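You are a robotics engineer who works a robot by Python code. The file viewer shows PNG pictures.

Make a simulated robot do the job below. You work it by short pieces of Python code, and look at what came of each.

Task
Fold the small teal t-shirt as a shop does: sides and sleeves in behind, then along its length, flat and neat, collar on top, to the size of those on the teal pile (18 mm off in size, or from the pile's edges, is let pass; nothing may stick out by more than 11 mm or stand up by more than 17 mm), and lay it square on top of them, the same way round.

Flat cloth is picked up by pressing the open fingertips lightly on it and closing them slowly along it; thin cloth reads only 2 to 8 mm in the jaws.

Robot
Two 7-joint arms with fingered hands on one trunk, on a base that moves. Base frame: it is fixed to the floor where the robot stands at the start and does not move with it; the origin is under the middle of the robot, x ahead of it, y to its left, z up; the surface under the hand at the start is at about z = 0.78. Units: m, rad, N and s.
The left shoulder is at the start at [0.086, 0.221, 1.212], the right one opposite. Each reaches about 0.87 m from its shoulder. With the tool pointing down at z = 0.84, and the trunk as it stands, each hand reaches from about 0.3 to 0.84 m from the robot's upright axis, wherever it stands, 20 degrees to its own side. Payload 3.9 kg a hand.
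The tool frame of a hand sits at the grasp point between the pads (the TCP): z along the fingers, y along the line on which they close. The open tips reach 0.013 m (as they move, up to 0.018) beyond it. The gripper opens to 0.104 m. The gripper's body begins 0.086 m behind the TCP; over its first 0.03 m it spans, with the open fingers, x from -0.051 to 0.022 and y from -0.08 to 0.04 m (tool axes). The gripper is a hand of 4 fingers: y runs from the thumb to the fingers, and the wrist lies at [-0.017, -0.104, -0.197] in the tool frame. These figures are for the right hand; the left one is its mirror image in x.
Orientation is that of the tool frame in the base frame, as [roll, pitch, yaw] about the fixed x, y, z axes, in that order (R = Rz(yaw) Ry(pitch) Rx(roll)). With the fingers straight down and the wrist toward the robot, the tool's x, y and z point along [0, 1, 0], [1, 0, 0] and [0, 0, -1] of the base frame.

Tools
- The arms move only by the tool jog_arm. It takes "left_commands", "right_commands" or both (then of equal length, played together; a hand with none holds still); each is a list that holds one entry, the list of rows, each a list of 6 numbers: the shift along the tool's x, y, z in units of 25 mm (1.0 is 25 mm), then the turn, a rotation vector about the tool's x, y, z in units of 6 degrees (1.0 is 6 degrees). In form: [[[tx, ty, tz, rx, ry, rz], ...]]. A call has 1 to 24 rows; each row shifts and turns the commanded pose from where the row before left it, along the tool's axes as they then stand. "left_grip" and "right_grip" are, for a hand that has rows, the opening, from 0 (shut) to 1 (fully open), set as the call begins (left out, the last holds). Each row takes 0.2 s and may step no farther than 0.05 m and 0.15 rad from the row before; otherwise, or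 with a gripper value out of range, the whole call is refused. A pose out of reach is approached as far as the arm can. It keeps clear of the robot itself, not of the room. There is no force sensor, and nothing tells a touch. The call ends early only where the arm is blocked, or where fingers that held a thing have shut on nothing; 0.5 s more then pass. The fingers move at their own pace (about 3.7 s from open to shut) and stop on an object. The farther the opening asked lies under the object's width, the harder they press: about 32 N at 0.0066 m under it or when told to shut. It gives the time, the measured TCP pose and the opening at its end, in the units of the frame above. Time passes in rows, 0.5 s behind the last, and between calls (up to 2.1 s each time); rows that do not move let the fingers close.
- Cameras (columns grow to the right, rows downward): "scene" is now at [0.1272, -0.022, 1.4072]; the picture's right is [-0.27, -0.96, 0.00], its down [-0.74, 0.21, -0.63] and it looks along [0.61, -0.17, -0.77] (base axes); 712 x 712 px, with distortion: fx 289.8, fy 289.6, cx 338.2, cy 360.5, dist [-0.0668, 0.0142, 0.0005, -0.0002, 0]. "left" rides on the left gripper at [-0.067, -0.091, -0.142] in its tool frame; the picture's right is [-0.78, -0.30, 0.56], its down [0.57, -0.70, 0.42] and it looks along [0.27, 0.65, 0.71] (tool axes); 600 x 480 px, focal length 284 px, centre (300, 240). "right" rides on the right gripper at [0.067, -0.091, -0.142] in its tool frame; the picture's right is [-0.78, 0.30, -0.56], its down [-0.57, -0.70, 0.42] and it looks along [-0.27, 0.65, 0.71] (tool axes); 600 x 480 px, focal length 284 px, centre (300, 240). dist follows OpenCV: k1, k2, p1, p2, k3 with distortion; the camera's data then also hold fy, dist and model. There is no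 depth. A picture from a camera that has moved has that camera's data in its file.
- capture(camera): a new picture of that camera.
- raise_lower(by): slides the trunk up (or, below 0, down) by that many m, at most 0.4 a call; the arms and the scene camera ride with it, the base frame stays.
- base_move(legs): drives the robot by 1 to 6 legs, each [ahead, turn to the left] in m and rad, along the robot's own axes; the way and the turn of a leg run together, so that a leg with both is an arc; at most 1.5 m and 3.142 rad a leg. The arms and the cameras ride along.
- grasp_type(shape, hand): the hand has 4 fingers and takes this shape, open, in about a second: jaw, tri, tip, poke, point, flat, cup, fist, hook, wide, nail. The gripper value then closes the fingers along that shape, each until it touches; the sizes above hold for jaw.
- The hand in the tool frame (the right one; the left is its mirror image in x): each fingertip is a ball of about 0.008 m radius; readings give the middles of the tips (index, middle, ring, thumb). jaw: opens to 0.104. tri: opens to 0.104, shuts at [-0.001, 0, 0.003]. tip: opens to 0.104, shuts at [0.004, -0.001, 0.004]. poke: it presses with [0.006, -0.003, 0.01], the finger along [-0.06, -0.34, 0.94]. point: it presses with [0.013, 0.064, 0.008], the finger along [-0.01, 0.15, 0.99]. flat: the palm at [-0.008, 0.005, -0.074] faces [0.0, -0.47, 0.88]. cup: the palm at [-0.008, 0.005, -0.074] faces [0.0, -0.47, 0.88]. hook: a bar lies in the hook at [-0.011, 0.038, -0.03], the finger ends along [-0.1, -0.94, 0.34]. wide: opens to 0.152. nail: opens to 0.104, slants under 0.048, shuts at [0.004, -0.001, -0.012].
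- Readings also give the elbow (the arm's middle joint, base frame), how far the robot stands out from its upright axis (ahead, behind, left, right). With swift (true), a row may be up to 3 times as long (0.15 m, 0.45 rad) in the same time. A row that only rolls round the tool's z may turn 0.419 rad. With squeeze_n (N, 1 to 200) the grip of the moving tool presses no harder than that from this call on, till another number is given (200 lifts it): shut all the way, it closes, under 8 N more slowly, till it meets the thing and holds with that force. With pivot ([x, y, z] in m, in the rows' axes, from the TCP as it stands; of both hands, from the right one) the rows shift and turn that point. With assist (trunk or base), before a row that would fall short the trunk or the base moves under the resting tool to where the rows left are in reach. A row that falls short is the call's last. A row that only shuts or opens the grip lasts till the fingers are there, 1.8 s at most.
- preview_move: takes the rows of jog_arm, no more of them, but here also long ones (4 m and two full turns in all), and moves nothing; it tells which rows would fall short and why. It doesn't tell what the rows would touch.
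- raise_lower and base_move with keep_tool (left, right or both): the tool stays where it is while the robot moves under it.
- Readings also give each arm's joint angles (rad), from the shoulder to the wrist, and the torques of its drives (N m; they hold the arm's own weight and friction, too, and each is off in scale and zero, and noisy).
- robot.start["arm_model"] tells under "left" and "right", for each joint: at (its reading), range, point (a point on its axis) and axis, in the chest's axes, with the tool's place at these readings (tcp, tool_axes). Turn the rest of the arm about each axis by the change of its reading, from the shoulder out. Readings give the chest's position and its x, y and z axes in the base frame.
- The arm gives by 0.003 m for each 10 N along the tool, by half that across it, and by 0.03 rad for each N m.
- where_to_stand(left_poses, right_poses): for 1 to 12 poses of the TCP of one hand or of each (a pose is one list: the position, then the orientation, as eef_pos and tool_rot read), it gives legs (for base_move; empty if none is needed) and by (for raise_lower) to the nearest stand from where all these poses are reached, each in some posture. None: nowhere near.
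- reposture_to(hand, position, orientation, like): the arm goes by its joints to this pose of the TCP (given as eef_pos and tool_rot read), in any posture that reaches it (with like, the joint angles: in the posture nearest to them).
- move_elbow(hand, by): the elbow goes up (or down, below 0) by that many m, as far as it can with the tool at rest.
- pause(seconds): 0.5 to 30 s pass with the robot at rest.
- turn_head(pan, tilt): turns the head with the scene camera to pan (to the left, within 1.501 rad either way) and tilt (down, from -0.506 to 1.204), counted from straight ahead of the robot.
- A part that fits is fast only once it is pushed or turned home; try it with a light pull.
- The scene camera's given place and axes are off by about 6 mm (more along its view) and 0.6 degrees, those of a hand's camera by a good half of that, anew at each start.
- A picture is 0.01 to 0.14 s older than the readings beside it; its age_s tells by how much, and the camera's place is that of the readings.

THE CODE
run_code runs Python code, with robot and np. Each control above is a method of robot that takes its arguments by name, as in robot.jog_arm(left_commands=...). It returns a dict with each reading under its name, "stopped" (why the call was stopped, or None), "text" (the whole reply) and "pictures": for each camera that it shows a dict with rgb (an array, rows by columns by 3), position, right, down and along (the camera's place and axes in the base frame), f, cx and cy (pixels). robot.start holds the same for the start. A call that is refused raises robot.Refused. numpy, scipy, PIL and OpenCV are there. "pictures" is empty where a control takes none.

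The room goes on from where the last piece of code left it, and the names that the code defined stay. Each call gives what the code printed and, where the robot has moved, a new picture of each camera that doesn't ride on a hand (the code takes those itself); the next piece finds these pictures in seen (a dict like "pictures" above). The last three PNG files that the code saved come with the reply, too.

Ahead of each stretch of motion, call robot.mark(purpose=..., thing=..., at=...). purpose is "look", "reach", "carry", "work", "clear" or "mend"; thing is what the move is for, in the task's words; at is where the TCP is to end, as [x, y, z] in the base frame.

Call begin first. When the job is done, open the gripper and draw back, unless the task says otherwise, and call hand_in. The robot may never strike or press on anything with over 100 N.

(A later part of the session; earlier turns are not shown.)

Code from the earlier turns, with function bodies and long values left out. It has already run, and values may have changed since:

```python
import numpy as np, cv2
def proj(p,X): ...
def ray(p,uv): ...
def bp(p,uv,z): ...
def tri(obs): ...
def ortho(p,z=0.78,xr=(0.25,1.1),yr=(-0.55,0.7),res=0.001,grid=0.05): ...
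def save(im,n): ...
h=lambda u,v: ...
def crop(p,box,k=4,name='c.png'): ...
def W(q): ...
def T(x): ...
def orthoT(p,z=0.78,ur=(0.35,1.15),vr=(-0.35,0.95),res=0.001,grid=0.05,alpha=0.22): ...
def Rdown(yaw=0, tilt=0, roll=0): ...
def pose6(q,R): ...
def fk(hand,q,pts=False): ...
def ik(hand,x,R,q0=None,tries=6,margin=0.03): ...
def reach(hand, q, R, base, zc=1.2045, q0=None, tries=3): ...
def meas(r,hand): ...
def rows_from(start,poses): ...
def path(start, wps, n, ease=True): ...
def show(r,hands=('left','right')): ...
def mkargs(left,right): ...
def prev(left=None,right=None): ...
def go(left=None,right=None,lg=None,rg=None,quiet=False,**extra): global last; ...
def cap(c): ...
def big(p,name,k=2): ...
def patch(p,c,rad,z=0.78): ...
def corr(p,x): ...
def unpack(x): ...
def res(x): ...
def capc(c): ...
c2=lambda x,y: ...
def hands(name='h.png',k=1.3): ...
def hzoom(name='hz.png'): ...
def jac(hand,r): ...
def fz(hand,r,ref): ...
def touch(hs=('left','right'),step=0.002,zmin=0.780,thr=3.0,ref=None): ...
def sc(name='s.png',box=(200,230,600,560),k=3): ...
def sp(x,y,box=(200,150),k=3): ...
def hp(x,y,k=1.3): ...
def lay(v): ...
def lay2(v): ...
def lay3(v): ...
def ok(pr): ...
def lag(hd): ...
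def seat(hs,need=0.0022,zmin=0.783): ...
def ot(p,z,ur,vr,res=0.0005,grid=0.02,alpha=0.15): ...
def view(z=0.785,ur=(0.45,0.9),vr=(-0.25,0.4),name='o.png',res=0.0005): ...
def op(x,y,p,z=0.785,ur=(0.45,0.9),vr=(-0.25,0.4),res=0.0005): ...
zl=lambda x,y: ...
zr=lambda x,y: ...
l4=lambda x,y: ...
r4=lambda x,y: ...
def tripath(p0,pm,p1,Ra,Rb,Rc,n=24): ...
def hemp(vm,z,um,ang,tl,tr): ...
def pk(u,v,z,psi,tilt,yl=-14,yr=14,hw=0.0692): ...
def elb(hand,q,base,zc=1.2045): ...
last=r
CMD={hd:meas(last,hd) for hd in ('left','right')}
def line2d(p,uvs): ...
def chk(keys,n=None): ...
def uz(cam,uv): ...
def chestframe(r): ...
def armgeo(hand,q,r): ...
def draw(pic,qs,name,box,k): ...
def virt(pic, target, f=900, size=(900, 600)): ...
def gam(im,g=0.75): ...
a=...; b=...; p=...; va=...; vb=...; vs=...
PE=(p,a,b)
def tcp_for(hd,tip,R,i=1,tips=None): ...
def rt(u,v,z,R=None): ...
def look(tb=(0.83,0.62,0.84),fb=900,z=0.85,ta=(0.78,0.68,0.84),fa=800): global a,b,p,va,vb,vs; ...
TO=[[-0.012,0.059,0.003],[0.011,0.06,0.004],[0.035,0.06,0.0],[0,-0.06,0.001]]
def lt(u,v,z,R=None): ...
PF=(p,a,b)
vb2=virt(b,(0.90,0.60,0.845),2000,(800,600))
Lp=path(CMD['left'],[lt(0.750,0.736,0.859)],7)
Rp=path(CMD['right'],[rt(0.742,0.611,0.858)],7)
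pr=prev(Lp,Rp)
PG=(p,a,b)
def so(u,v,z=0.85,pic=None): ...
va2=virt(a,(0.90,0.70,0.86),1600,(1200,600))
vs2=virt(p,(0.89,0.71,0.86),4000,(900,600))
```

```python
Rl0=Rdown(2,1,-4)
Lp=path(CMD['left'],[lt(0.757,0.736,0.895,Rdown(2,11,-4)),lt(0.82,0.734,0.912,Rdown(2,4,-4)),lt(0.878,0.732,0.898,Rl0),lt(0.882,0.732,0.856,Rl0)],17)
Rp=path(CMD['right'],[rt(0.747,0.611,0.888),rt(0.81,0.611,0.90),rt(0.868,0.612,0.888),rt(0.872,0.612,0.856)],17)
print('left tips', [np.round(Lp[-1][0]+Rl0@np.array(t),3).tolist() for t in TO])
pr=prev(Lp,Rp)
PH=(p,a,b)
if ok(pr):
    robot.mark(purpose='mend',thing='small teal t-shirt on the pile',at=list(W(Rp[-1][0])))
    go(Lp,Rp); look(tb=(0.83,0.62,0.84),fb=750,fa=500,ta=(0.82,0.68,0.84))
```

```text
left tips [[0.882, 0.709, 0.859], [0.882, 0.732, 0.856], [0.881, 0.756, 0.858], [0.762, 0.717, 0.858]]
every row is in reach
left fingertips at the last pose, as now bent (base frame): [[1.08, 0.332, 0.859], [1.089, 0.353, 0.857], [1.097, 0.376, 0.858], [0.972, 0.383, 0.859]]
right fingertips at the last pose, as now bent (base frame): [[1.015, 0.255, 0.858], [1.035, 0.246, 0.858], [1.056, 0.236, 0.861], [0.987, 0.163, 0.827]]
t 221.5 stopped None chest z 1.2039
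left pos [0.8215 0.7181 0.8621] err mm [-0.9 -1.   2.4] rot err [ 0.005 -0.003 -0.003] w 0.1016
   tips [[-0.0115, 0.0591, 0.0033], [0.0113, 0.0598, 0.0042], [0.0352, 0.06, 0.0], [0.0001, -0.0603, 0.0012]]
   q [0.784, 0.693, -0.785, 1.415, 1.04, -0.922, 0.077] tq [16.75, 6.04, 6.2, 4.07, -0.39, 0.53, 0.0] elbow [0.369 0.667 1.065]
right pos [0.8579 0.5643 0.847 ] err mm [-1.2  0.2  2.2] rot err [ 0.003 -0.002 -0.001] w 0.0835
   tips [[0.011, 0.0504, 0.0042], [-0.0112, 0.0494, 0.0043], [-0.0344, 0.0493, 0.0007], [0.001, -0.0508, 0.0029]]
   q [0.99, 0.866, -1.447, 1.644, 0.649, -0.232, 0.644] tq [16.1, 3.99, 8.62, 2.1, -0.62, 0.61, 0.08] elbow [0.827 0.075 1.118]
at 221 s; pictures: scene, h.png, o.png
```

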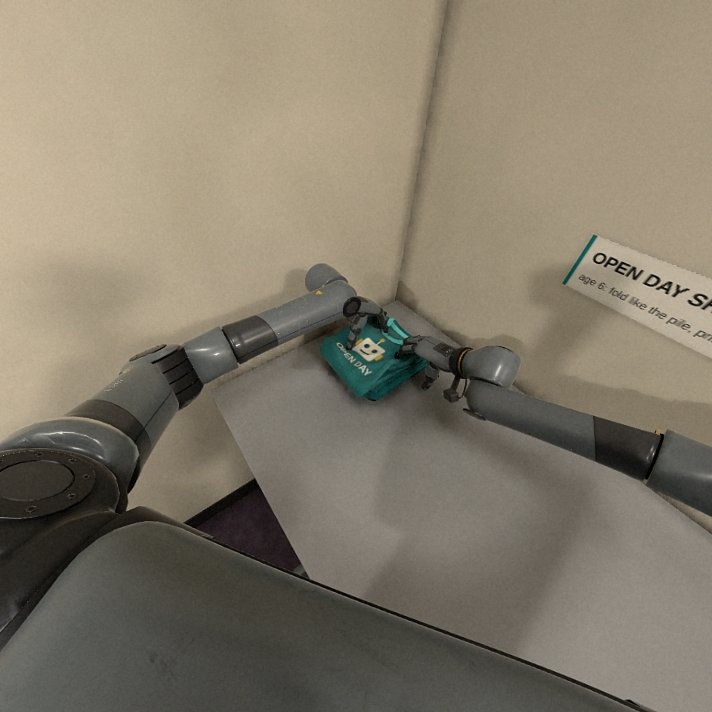

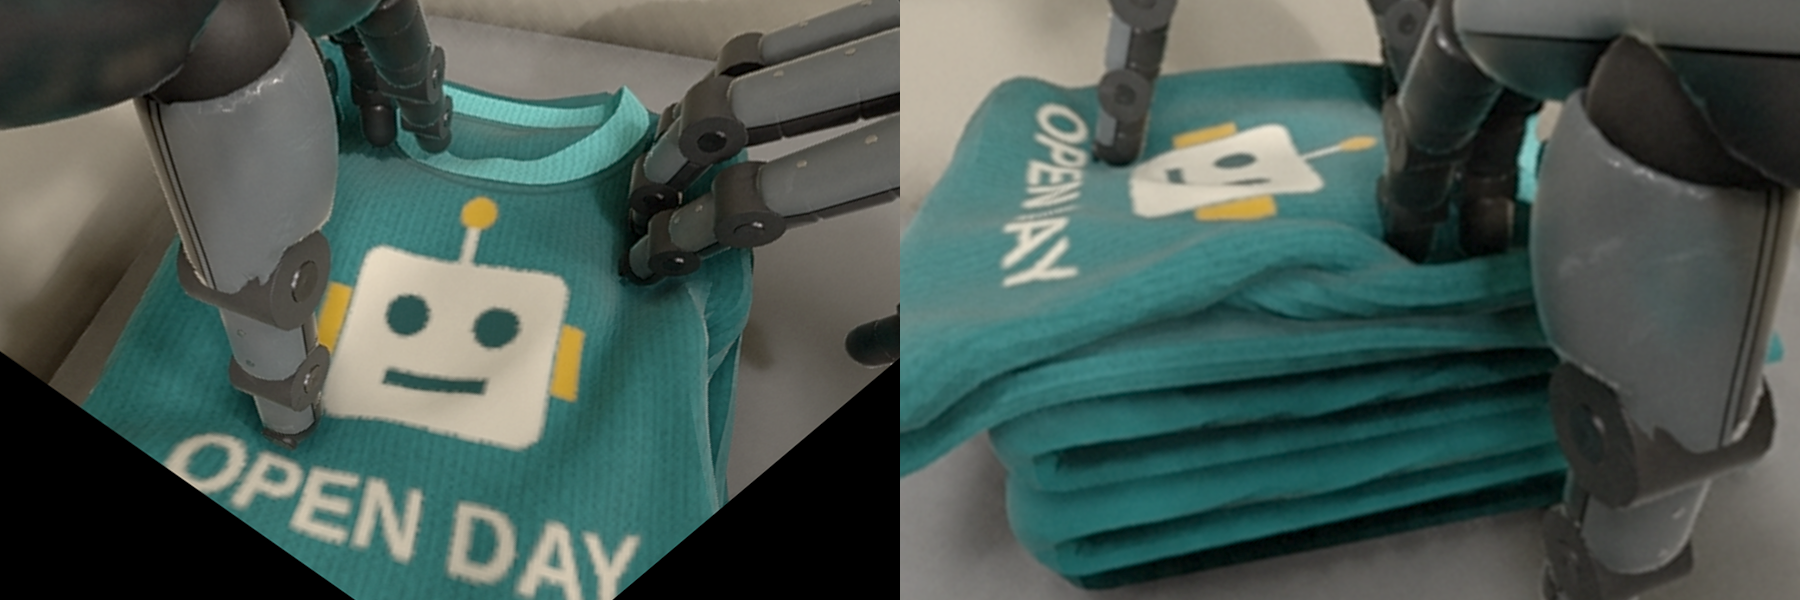

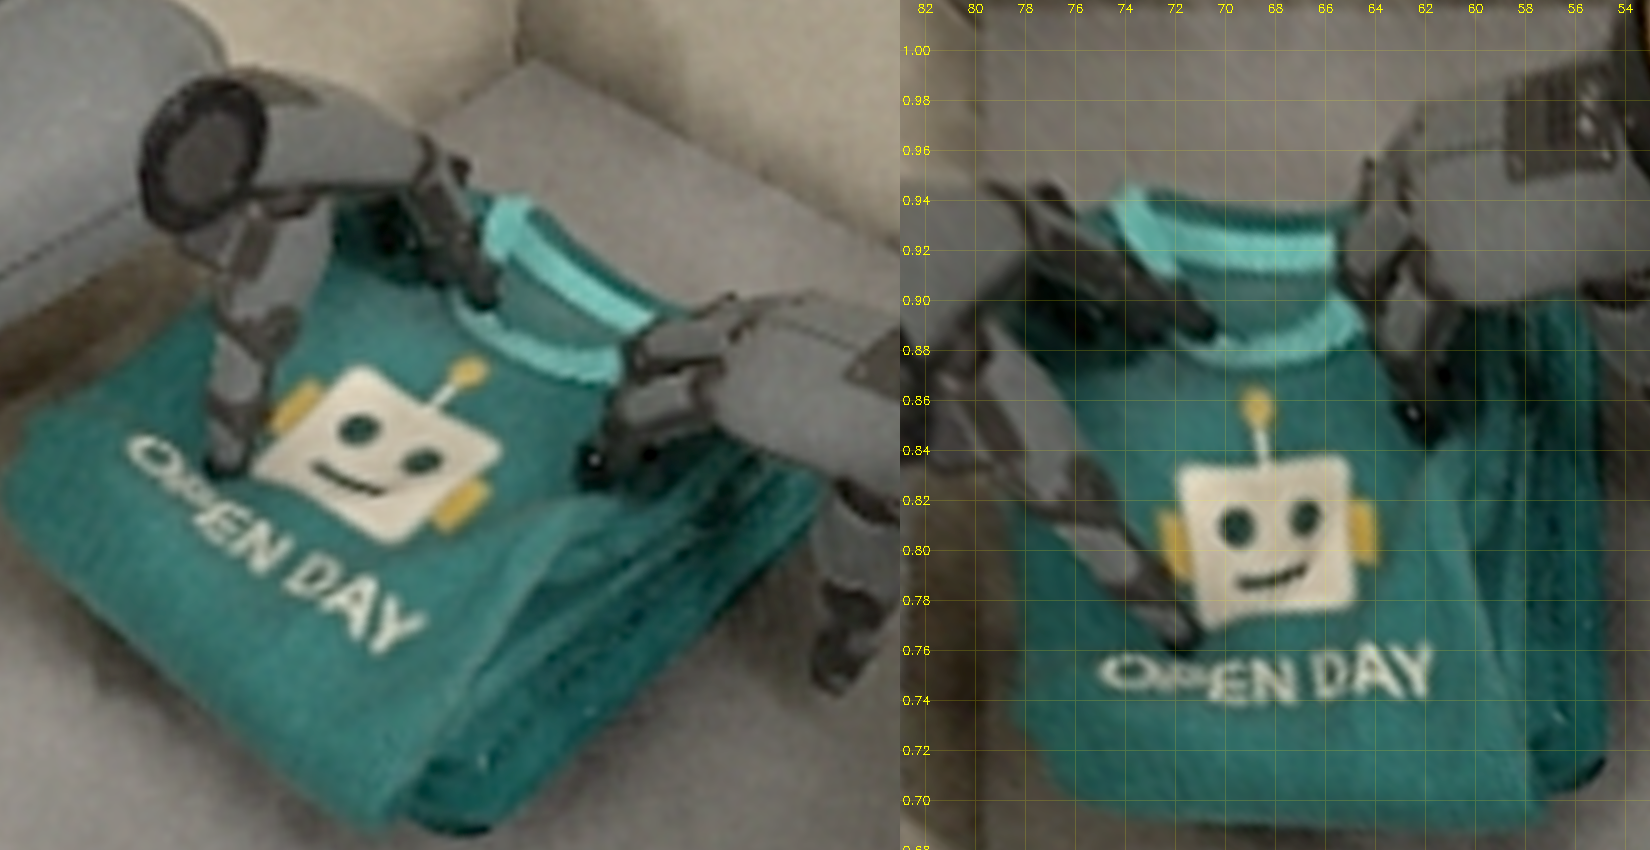

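```python
PI=(p,a,b); VI=(va,vb,vs)
dn=np.array([0,0,-0.0015]); fw=np.array([0.012,0.0004,0])
Lp=[(CMD['left'][0]+dn,CMD['left'][1])]; Rp=[(CMD['right'][0]+dn,CMD['right'][1])]
Lp+=path(Lp[-1],[(Lp[-1][0]+fw,Lp[-1][1])],5); Rp+=path(Rp[-1],[(Rp[-1][0]+fw,Rp[-1][1])],5)
go(Lp,Rp); look(tb=(0.83,0.62,0.84),fb=750,fa=500,ta=(0.82,0.68,0.84))
save(np.hstack([gam(ot(q_,0.845,(0.66,1.0),(0.53,0.83),0.0004),0.85) for q_ in (PI[0],p)]),'o.png')
save(np.vstack([gam(np.ascontiguousarray(np.rot90(ot(q_,0.845,(0.66,0.93),(0.54,0.66),0.0002),-1))) for q_ in (PI[2],b)]),'c.png')
```

```text
t 223.1 stopped None chest z 1.2038
left pos [0.832  0.7176 0.8601] err mm [-2.3 -1.9  1.9] rot err [ 0.005  0.    -0.003] w 0.0946
   tips [[-0.0115, 0.0591, 0.0033], [0.0113, 0.0598, 0.0042], [0.0356, 0.0592, 0.0003], [-0.0005, -0.0607, 0.0004]]
   q [0.815, 0.658, -0.796, 1.356, 1.045, -0.918, 0.061] tq [18.52, 5.7, 6.52, 3.69, -0.35, 0.91, 0.0] elbow [0.382 0.662 1.066]
right pos [0.8682 0.5643 0.8461] err mm [-2.9 -0.2  2.8] rot err [ 0.007 -0.002  0.003] w 0.0845
   tips [[0.0105, 0.049, 0.0048], [-0.0108, 0.0496, 0.0038], [-0.0344, 0.0493, 0.0007], [0.001, -0.0508, 0.0029]]
   q [1.023, 0.867, -1.482, 1.613, 0.693, -0.192, 0.623] tq [16.67, 5.25, 7.8, -0.14, -0.45, 0.03, -0.01] elbow [0.829 0.079 1.125]
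at 223 s; pictures: scene, h.png, o.png, c.png
```

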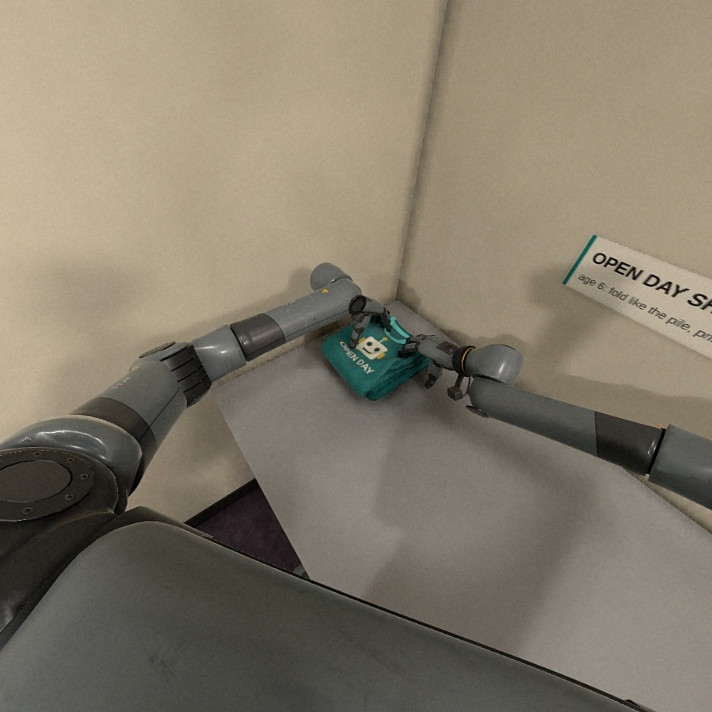

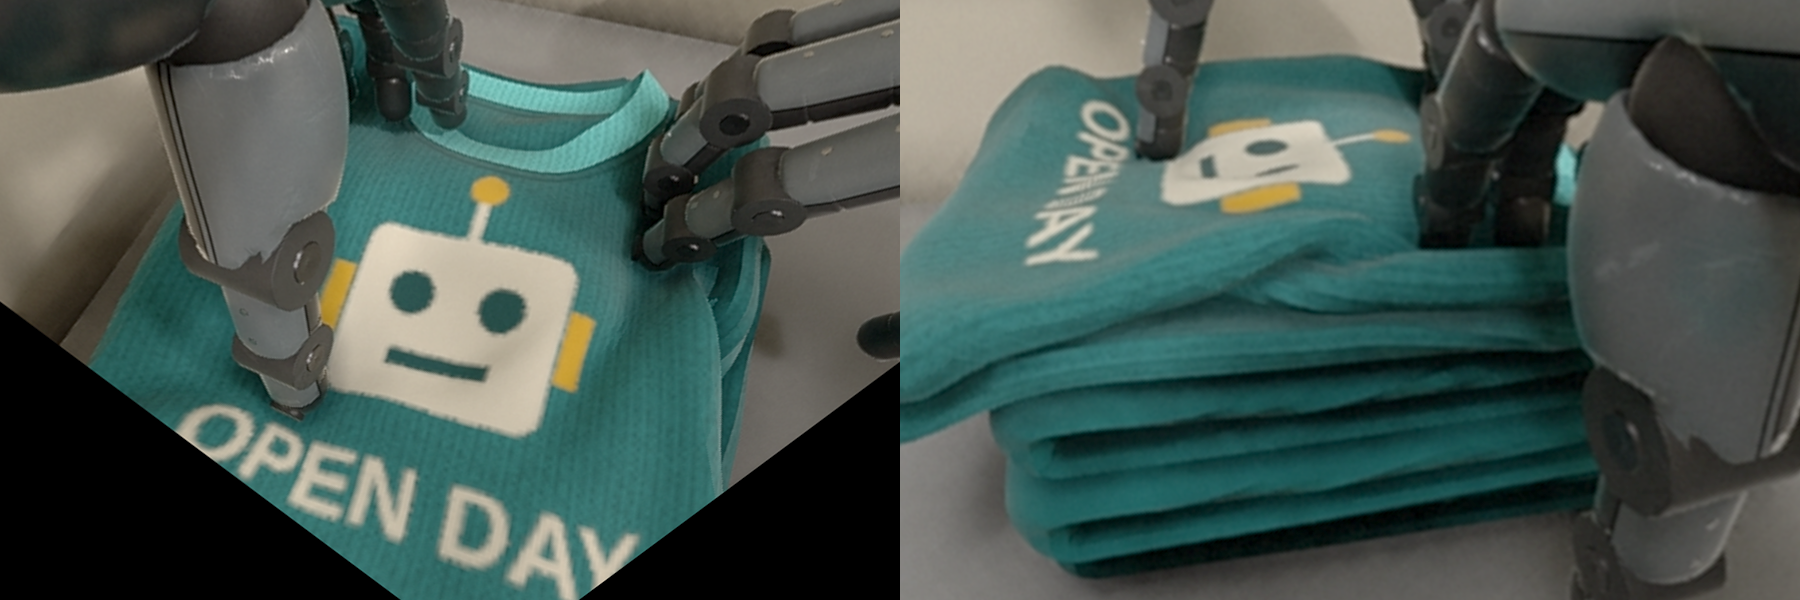

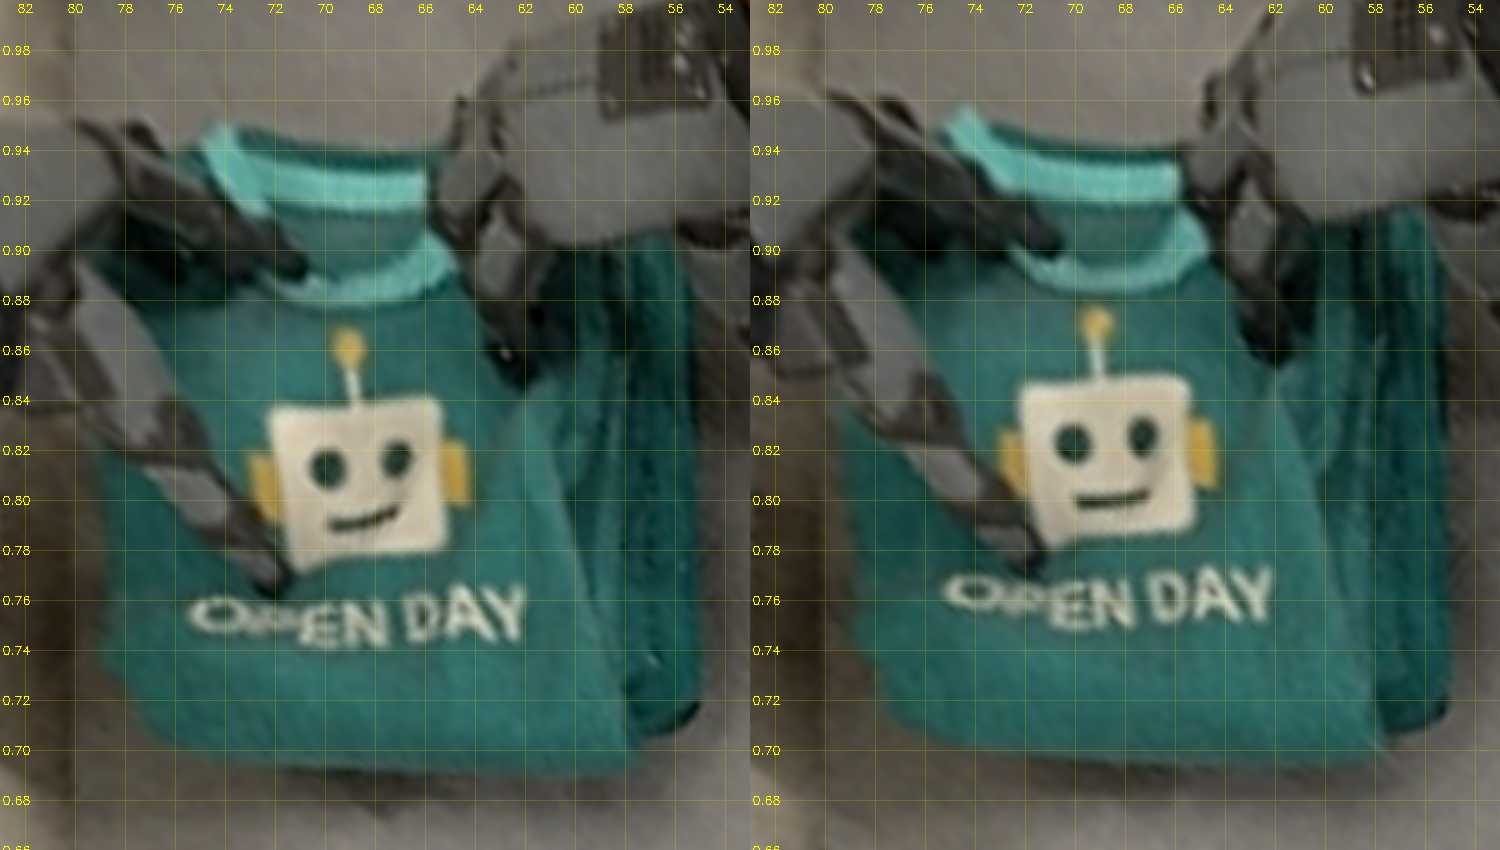

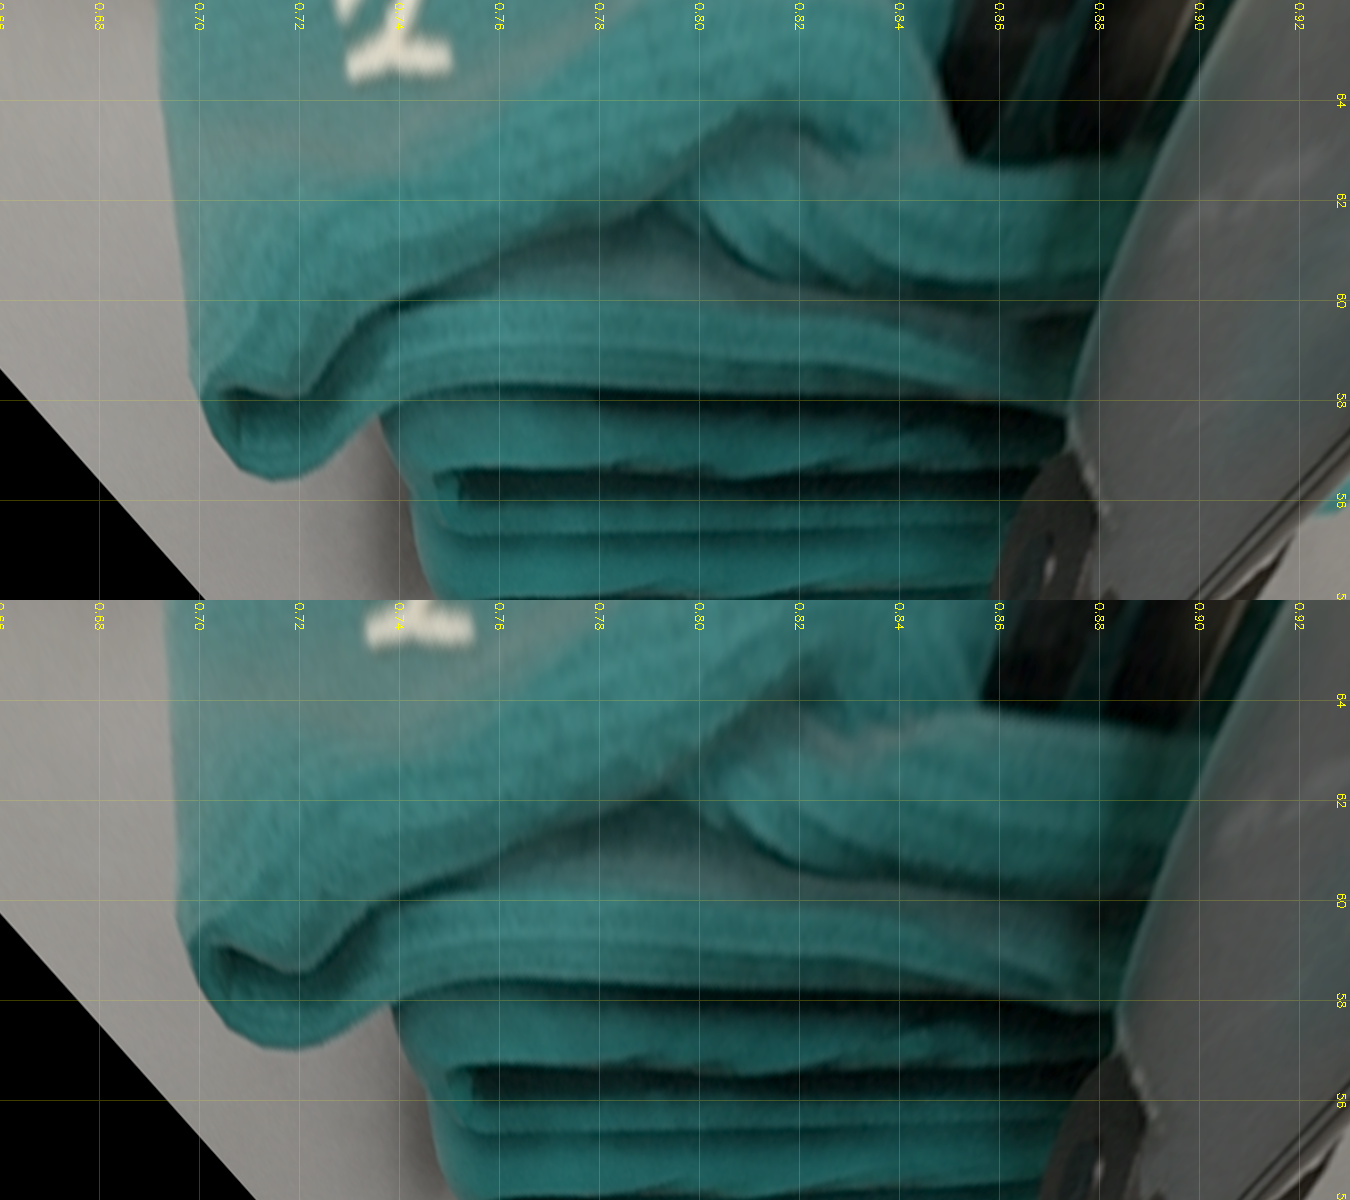

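```python
RL=Rdown(-3,45); RR=Rdown(16,45)
def th(hd,u,v,z,o,R=None):
    R=(RL if hd=='left' else RR) if R is None else R
    return (np.array([u,v,z])-R@np.array([0,-(0.009+0.051*o),0.003]),R)
L0=th('left',0.668,0.752,0.818,0.85); R0=th('right',0.664,0.594,0.818,0.85)
print(L0[0],R0[0])
Lp=path(CMD['left'],[(CMD['left'][0]+[-0.004,0,0.035],CMD['left'][1]),(np.array([0.745,0.74,0.915]),Rdown(0,18,-2)),(np.array([0.69,0.75,0.89]),Rdown(-3,37)),L0],22)
Rp=path(CMD['right'],[(CMD['right'][0]+[-0.002,-0.004,0.04],CMD['right'][1]),(np.array([0.765,0.56,0.915]),Rdown(56,26)),(np.array([0.695,0.59,0.89]),Rdown(28,37)),R0],22)
pr=prev(Lp,Rp)
for k in range(0,22,2):
    print(k,np.round(Lp[k][0]+Lp[k][1]@[0,-0.055,0.003],3),np.round(Lp[k][0]+Lp[k][1]@[0.011,0.055,0.004],3),'|',np.round(Rp[k][0]+Rp[k][1]@[0,-0.052,0.003],3),np.round(Rp[k][0]+Rp[k][1]@[-0.011,0.052,0.004],3))
```

```text
[0.7028479  0.7501737  0.85713836] [0.69754392 0.60361856 0.85713836]
every row is in reach
left fingertips at the last pose, as now bent (base frame): [[0.964, 0.407, 0.898], [0.975, 0.427, 0.898], [0.982, 0.45, 0.9], [0.893, 0.452, 0.817]]
right fingertips at the last pose, as now bent (base frame): [[0.908, 0.31, 0.89], [0.905, 0.288, 0.891], [0.901, 0.266, 0.893], [0.836, 0.306, 0.82]]
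0 [0.779 0.717 0.863] [0.889 0.732 0.864] | [0.869 0.515 0.837] [0.884 0.613 0.868]
2 [0.777 0.717 0.885] [0.886 0.732 0.885] | [0.868 0.512 0.863] [0.882 0.611 0.894]
4 [0.77  0.718 0.893] [0.88  0.733 0.897] | [0.855 0.513 0.873] [0.879 0.609 0.907]
6 [0.752 0.723 0.896] [0.86  0.737 0.909] | [0.825 0.514 0.882] [0.861 0.605 0.919]
8 [0.724 0.731 0.898] [0.832 0.744 0.92 ] | [0.784 0.517 0.888] [0.833 0.601 0.929]
10 [0.697 0.738 0.896] [0.803 0.751 0.927] | [0.744 0.522 0.89 ] [0.804 0.595 0.934]
12 [0.675 0.744 0.887] [0.776 0.755 0.93 ] | [0.709 0.532 0.884] [0.779 0.592 0.934]
14 [0.655 0.749 0.872] [0.75  0.758 0.927] | [0.677 0.55  0.873] [0.753 0.596 0.929]
16 [0.648 0.752 0.856] [0.737 0.759 0.921] | [0.661 0.568 0.859] [0.739 0.6   0.92 ]
18 [0.653 0.752 0.84 ] [0.737 0.759 0.911] | [0.66  0.581 0.844] [0.738 0.602 0.91 ]
20 [0.661 0.752 0.823] [0.742 0.759 0.898] | [0.663 0.59  0.826] [0.738 0.603 0.897]
at 226 s; pictures: scene
```

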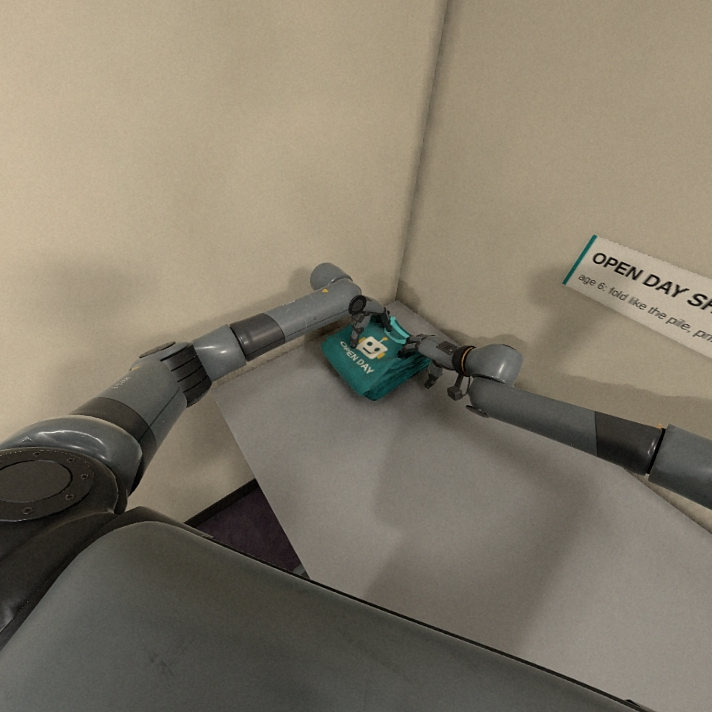

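```python
robot.mark(purpose='mend',thing='fold of the small teal t-shirt',at=list(W(R0[0])))
go(Lp,Rp); look(tb=(0.74,0.67,0.845),fb=480,fa=480,ta=(0.74,0.68,0.845),z=0.845)
P,Ax=armgeo('right',last['right_joint angles'],last); print(P[5]-0.1*Ax[5])
P,Ax=armgeo('left',last['left_joint angles'],last); print(P[5],P[5]+0.1*Ax[5],P[5]-0.045*Ax[5])
```

```text
t 230.8 stopped None chest z 1.2039
left pos [0.7015 0.7489 0.8578] err mm [-1.3 -1.3  0.7] rot err [ 0.002 -0.     0.   ] w 0.1016
   tips [[-0.0115, 0.0591, 0.0033], [0.0113, 0.0598, 0.0042], [0.0347, 0.0591, 0.0], [0.0003, -0.0595, 0.0004]]
   q [0.051, 0.764, -0.18, 1.714, 1.969, -0.48, -1.236] tq [11.13, 9.49, 6.07, 6.29, 0.42, 0.47, 0.03] elbow [0.19  0.604 0.993]
right pos [0.6962 0.6033 0.8579] err mm [-1.4 -0.4  0.8] rot err [ 0.    -0.001 -0.003] w 0.0834
   tips [[0.0105, 0.049, 0.0048], [-0.0109, 0.0485, 0.004], [-0.0344, 0.0493, 0.0007], [0.001, -0.0508, 0.0029]]
   q [0.616, -0.075, -1.408, 1.164, -0.789, -1.747, 1.843] tq [11.05, -5.25, 4.23, 7.21, -1.17, -0.31, 0.15] elbow [0.632 0.217 0.969]
[0.49010858 0.49952126 0.82754377]
[0.49032548 0.77639446 0.92356417] [0.50160822 0.74275505 1.01706084] [0.48524825 0.79153219 0.88149068]
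at 231 s; pictures: scene, h.png, o.png
```

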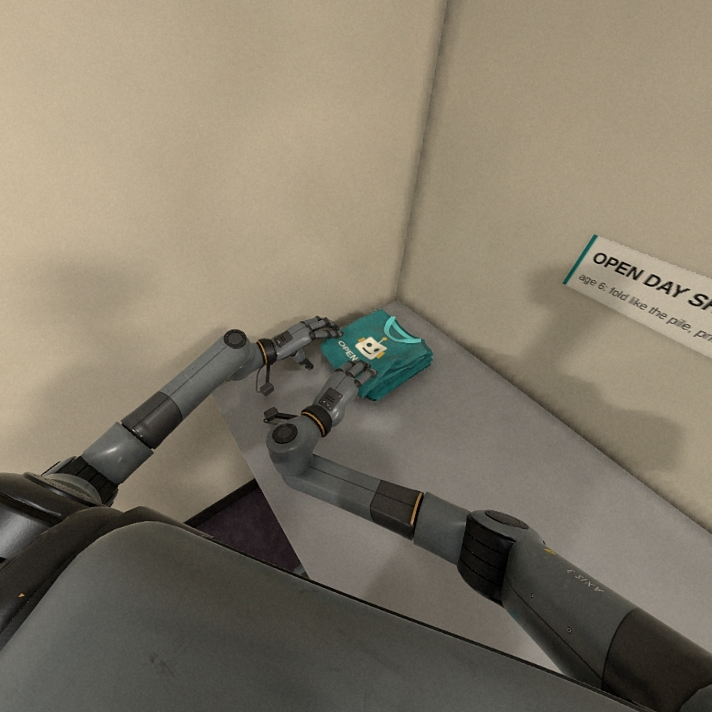

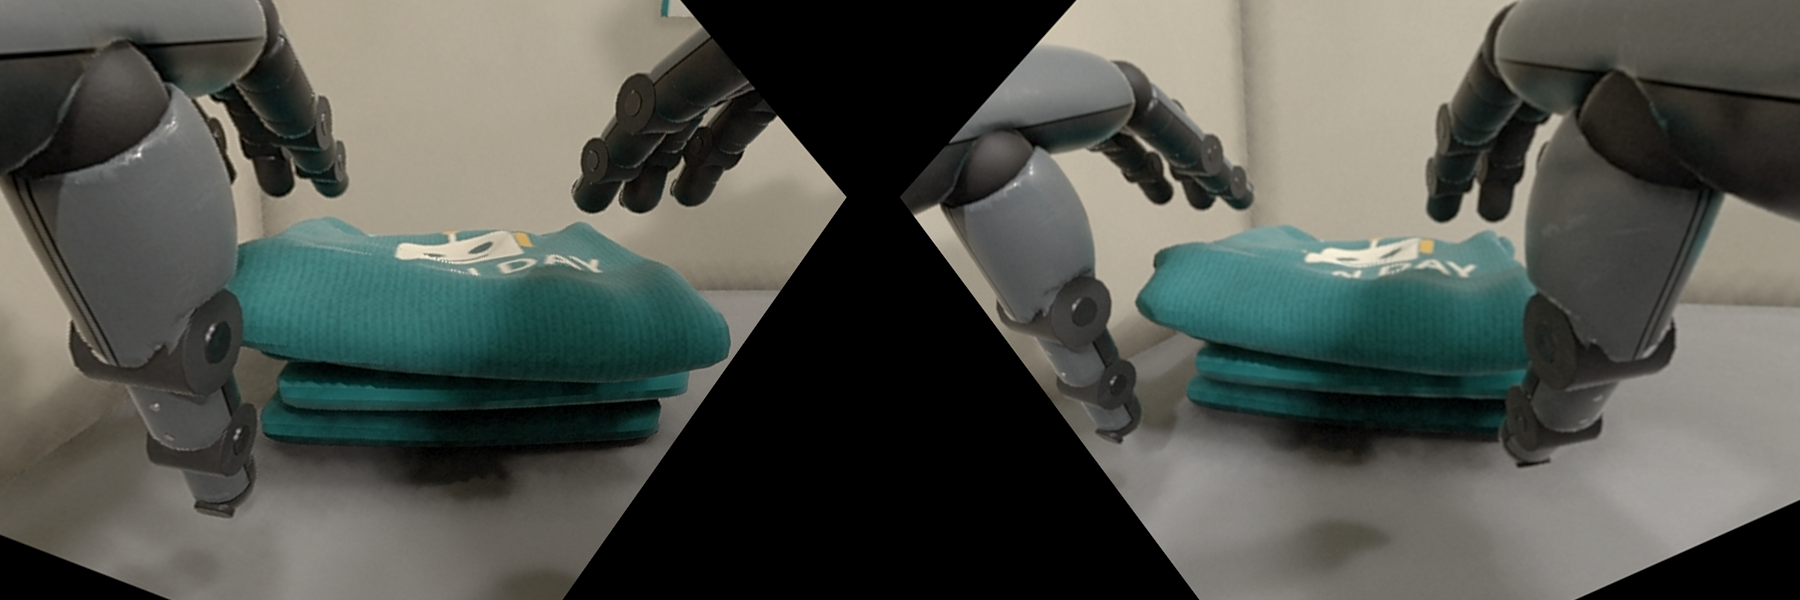

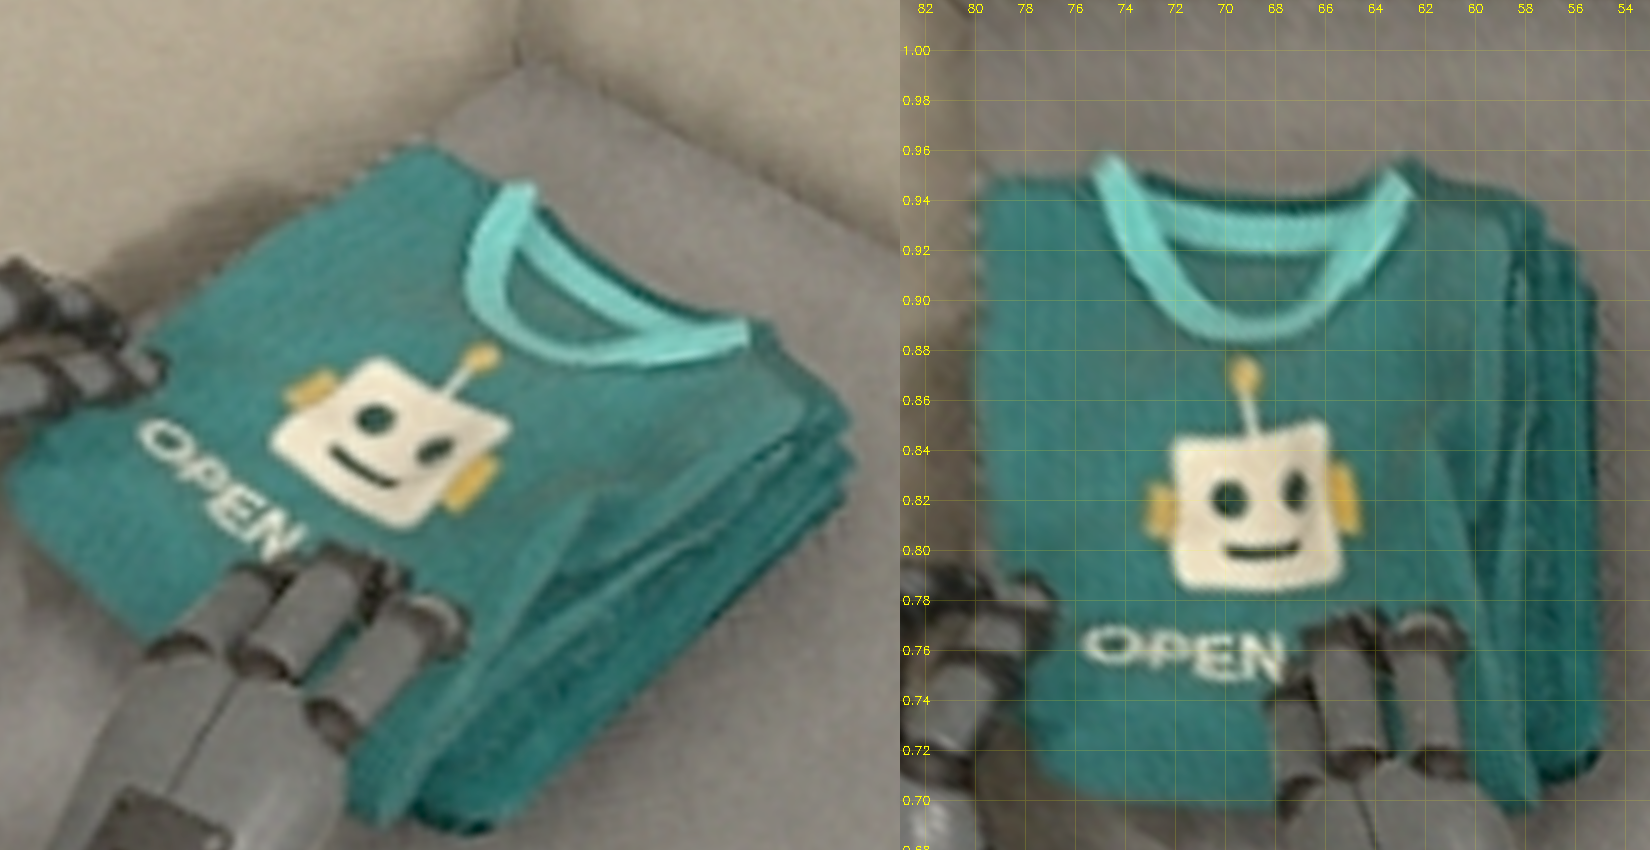

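```python
L1=th('left',0.710,0.750,0.820,0.75); R1=th('right',0.706,0.599,0.814,0.75)
Lp=path(CMD['left'],[L1],7); Rp=path(CMD['right'],[R1],7)
pr=prev(Lp,Rp)
if ok(pr):
    robot.mark(purpose='mend',thing='fold of the small teal t-shirt',at=list(W(R1[0])))
    go(Lp,Rp,lg=0.75,rg=0.75,quiet=True)
    L2=th('left',0.713,0.750,0.840,0.35); R2=th('right',0.709,0.599,0.835,0.35)
    Lp=path(CMD['left'],[L2],8,ease=False); Rp=path(CMD['right'],[R2],8,ease=False)
    go(Lp,Rp,lg=0.35,rg=0.35)
    look(tb=(0.72,0.67,0.85),fb=520,fa=520,ta=(0.72,0.68,0.85),z=0.845)
```

```text
every row is in reach
left fingertips at the last pose, as now bent (base frame): [[0.999, 0.391, 0.896], [1.01, 0.411, 0.896], [1.017, 0.434, 0.899], [0.926, 0.438, 0.813]]
right fingertips at the last pose, as now bent (base frame): [[0.946, 0.299, 0.882], [0.943, 0.278, 0.882], [0.938, 0.255, 0.885], [0.874, 0.296, 0.812]]
t 234.7 stopped None chest z 1.204
left pos [0.7297 0.7477 0.8619] err mm [-0.2 -1.4  0.8] rot err [0.002 0.002 0.   ] w 0.0245
   tips [[-0.0078, 0.0176, 0.0035], [0.011, 0.019, 0.0028], [0.031, 0.0159, 0.0017], [-0.0005, -0.0151, 0.002]]
   q [0.131, 0.752, -0.241, 1.676, 1.92, -0.443, -1.182] tq [11.12, 9.07, 6.25, 6.08, 0.34, 0.54, 0.02] elbow [0.212 0.614 0.994]
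right pos [0.7246 0.603  0.8572] err mm [-0.6 -0.6  1.1] rot err [ 0.002 -0.003 -0.   ] w 0.0163
   tips [[0.0081, 0.0155, 0.0031], [-0.0106, 0.0134, 0.0045], [-0.0298, 0.0101, 0.0011], [0.0004, -0.0142, 0.0021]]
   q [0.691, -0.005, -1.445, 1.192, -0.686, -1.74, 1.885] tq [12.13, -3.82, 5.08, 6.23, -1.05, -0.48, 0.05] elbow [0.658 0.217 0.98 ]
at 235 s; pictures: scene, h.png, o.png
```

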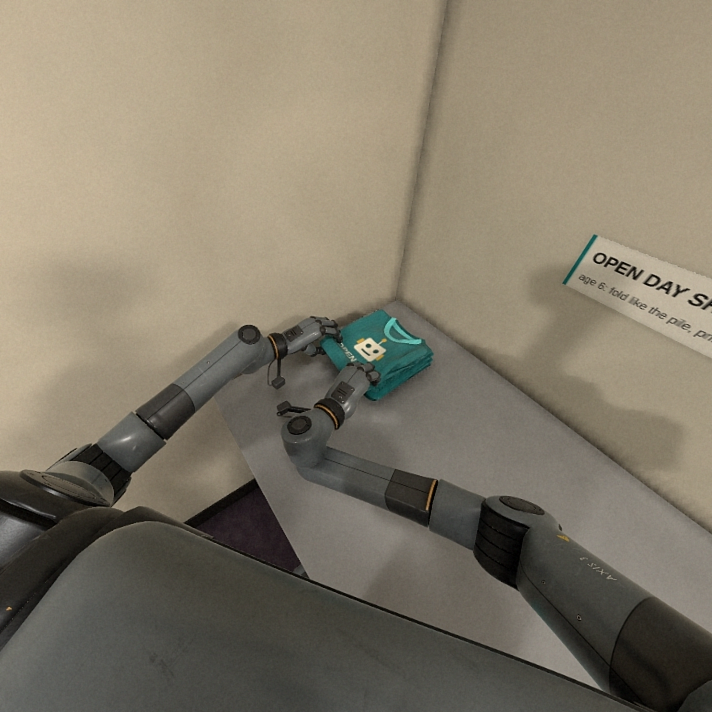

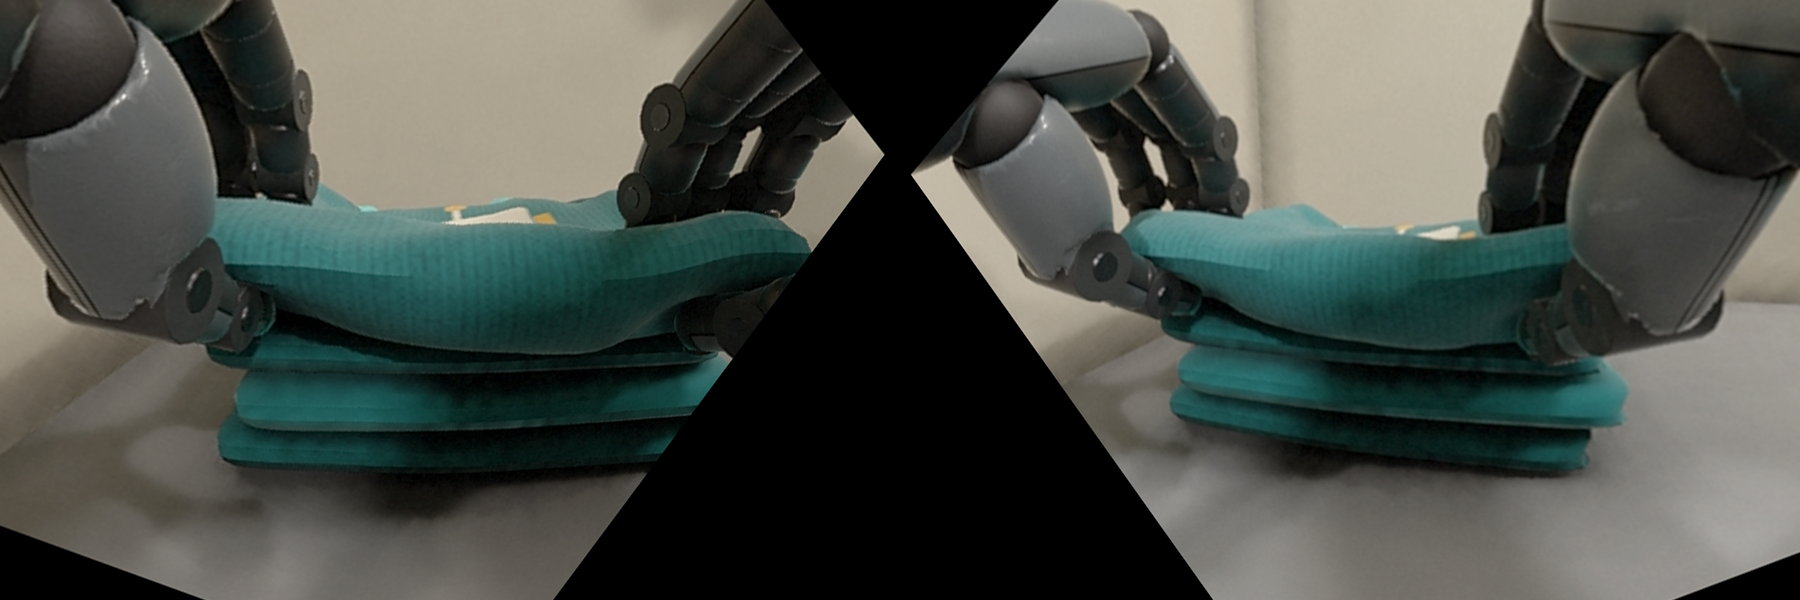

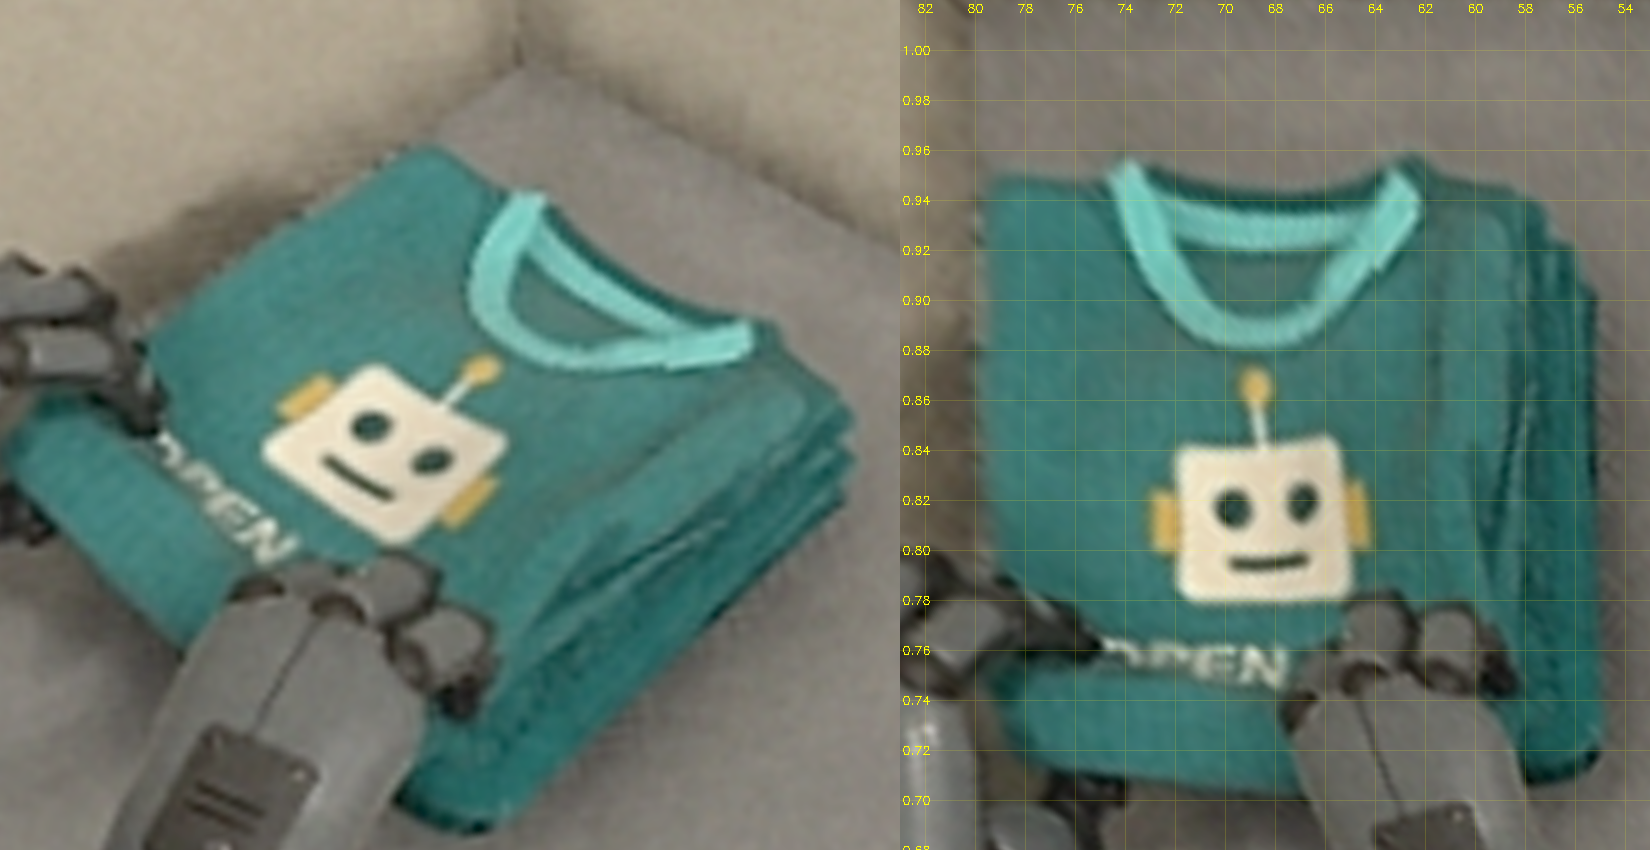

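```python
PJ=(p,a,b)
Lc=(CMD['left'][0]+[-0.003,0,0.000],CMD['left'][1]); Rc=(CMD['right'][0]+[-0.001,0,0.004],CMD['right'][1])
r=go(path(CMD['left'],[Lc],3)+[Lc]*6,path(CMD['right'],[Rc],3)+[Rc]*6,lg=0,rg=0,squeeze_n=8)
fw=np.array([0.015,0.0005,0])
if not r['stopped']:
    robot.mark(purpose='mend',thing='small teal t-shirt on the pile',at=list(W(Rc[0]+[0.035,0,0])))
    go(path(Lc,[(Lc[0]+fw,Lc[1])],6),path(Rc,[(Rc[0]+fw,Rc[1])],6))
look(tb=(0.73,0.67,0.85),fb=520,fa=520,ta=(0.73,0.68,0.85),z=0.845)
save(np.hstack([gam(ot(q_,0.845,(0.68,1.0),(0.53,0.83),0.00035),0.85) for q_ in (PJ[0],p)]),'c.png')
```

```text
t 236.8 stopped None chest z 1.204
left pos [0.7261 0.7481 0.8618] err mm [-0.7 -1.   0.7] rot err [0.002 0.002 0.   ] w 0.0158
   tips [[-0.0086, 0.0131, 0.0026], [0.0114, 0.0152, 0.0033], [0.0305, 0.0106, 0.0003], [-0.0012, -0.0103, 0.0003]]
   q [0.12, 0.754, -0.232, 1.681, 1.922, -0.447, -1.185] tq [11.54, 9.06, 6.47, 5.8, 0.39, 0.45, -0.03] elbow [0.209 0.613 0.994]
right pos [0.7233 0.6034 0.8612] err mm [-1.  -0.3  1.1] rot err [ 0.002 -0.003 -0.   ] w 0.0066
   tips [[0.0073, 0.0105, 0.0035], [-0.0107, 0.0111, 0.0042], [-0.0297, 0.0055, 0.0011], [0.0002, -0.0098, 0.0018]]
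   q [0.693, -0.003, -1.442, 1.204, -0.688, -1.747, 1.874] tq [12.04, -4.42, 5.02, 6.39, -1.08, -0.46, 0.02] elbow [0.658 0.217 0.981]
t 238.3 stopped None chest z 1.204
left pos [0.7403 0.7478 0.8624] err mm [-1.6 -1.8  1.3] rot err [0.002 0.002 0.   ] w 0.0131
   tips [[-0.0079, 0.0121, 0.003], [0.011, 0.014, 0.0039], [0.0299, 0.0095, 0.0011], [-0.0009, -0.0105, 0.0005]]
   q [0.164, 0.738, -0.262, 1.651, 1.901, -0.435, -1.168] tq [11.97, 8.26, 6.16, 6.25, 0.31, 0.5, 0.04] elbow [0.221 0.615 0.993]
right pos [0.7376 0.6039 0.8618] err mm [-1.6 -0.2  1.7] rot err [ 0.003 -0.003  0.001] w 0.0066
   tips [[0.0073, 0.0105, 0.0035], [-0.0107, 0.0111, 0.0042], [-0.0297, 0.0055, 0.0011], [0.0002, -0.0098, 0.0018]]
   q [0.7, 0.019, -1.424, 1.206, -0.682, -1.721, 1.874] tq [12.53, -3.09, 5.34, 6.05, -0.97, -0.5, 0.0] elbow [0.665 0.214 0.982]
at 239 s; pictures: scene, h.png, o.png, c.png
```

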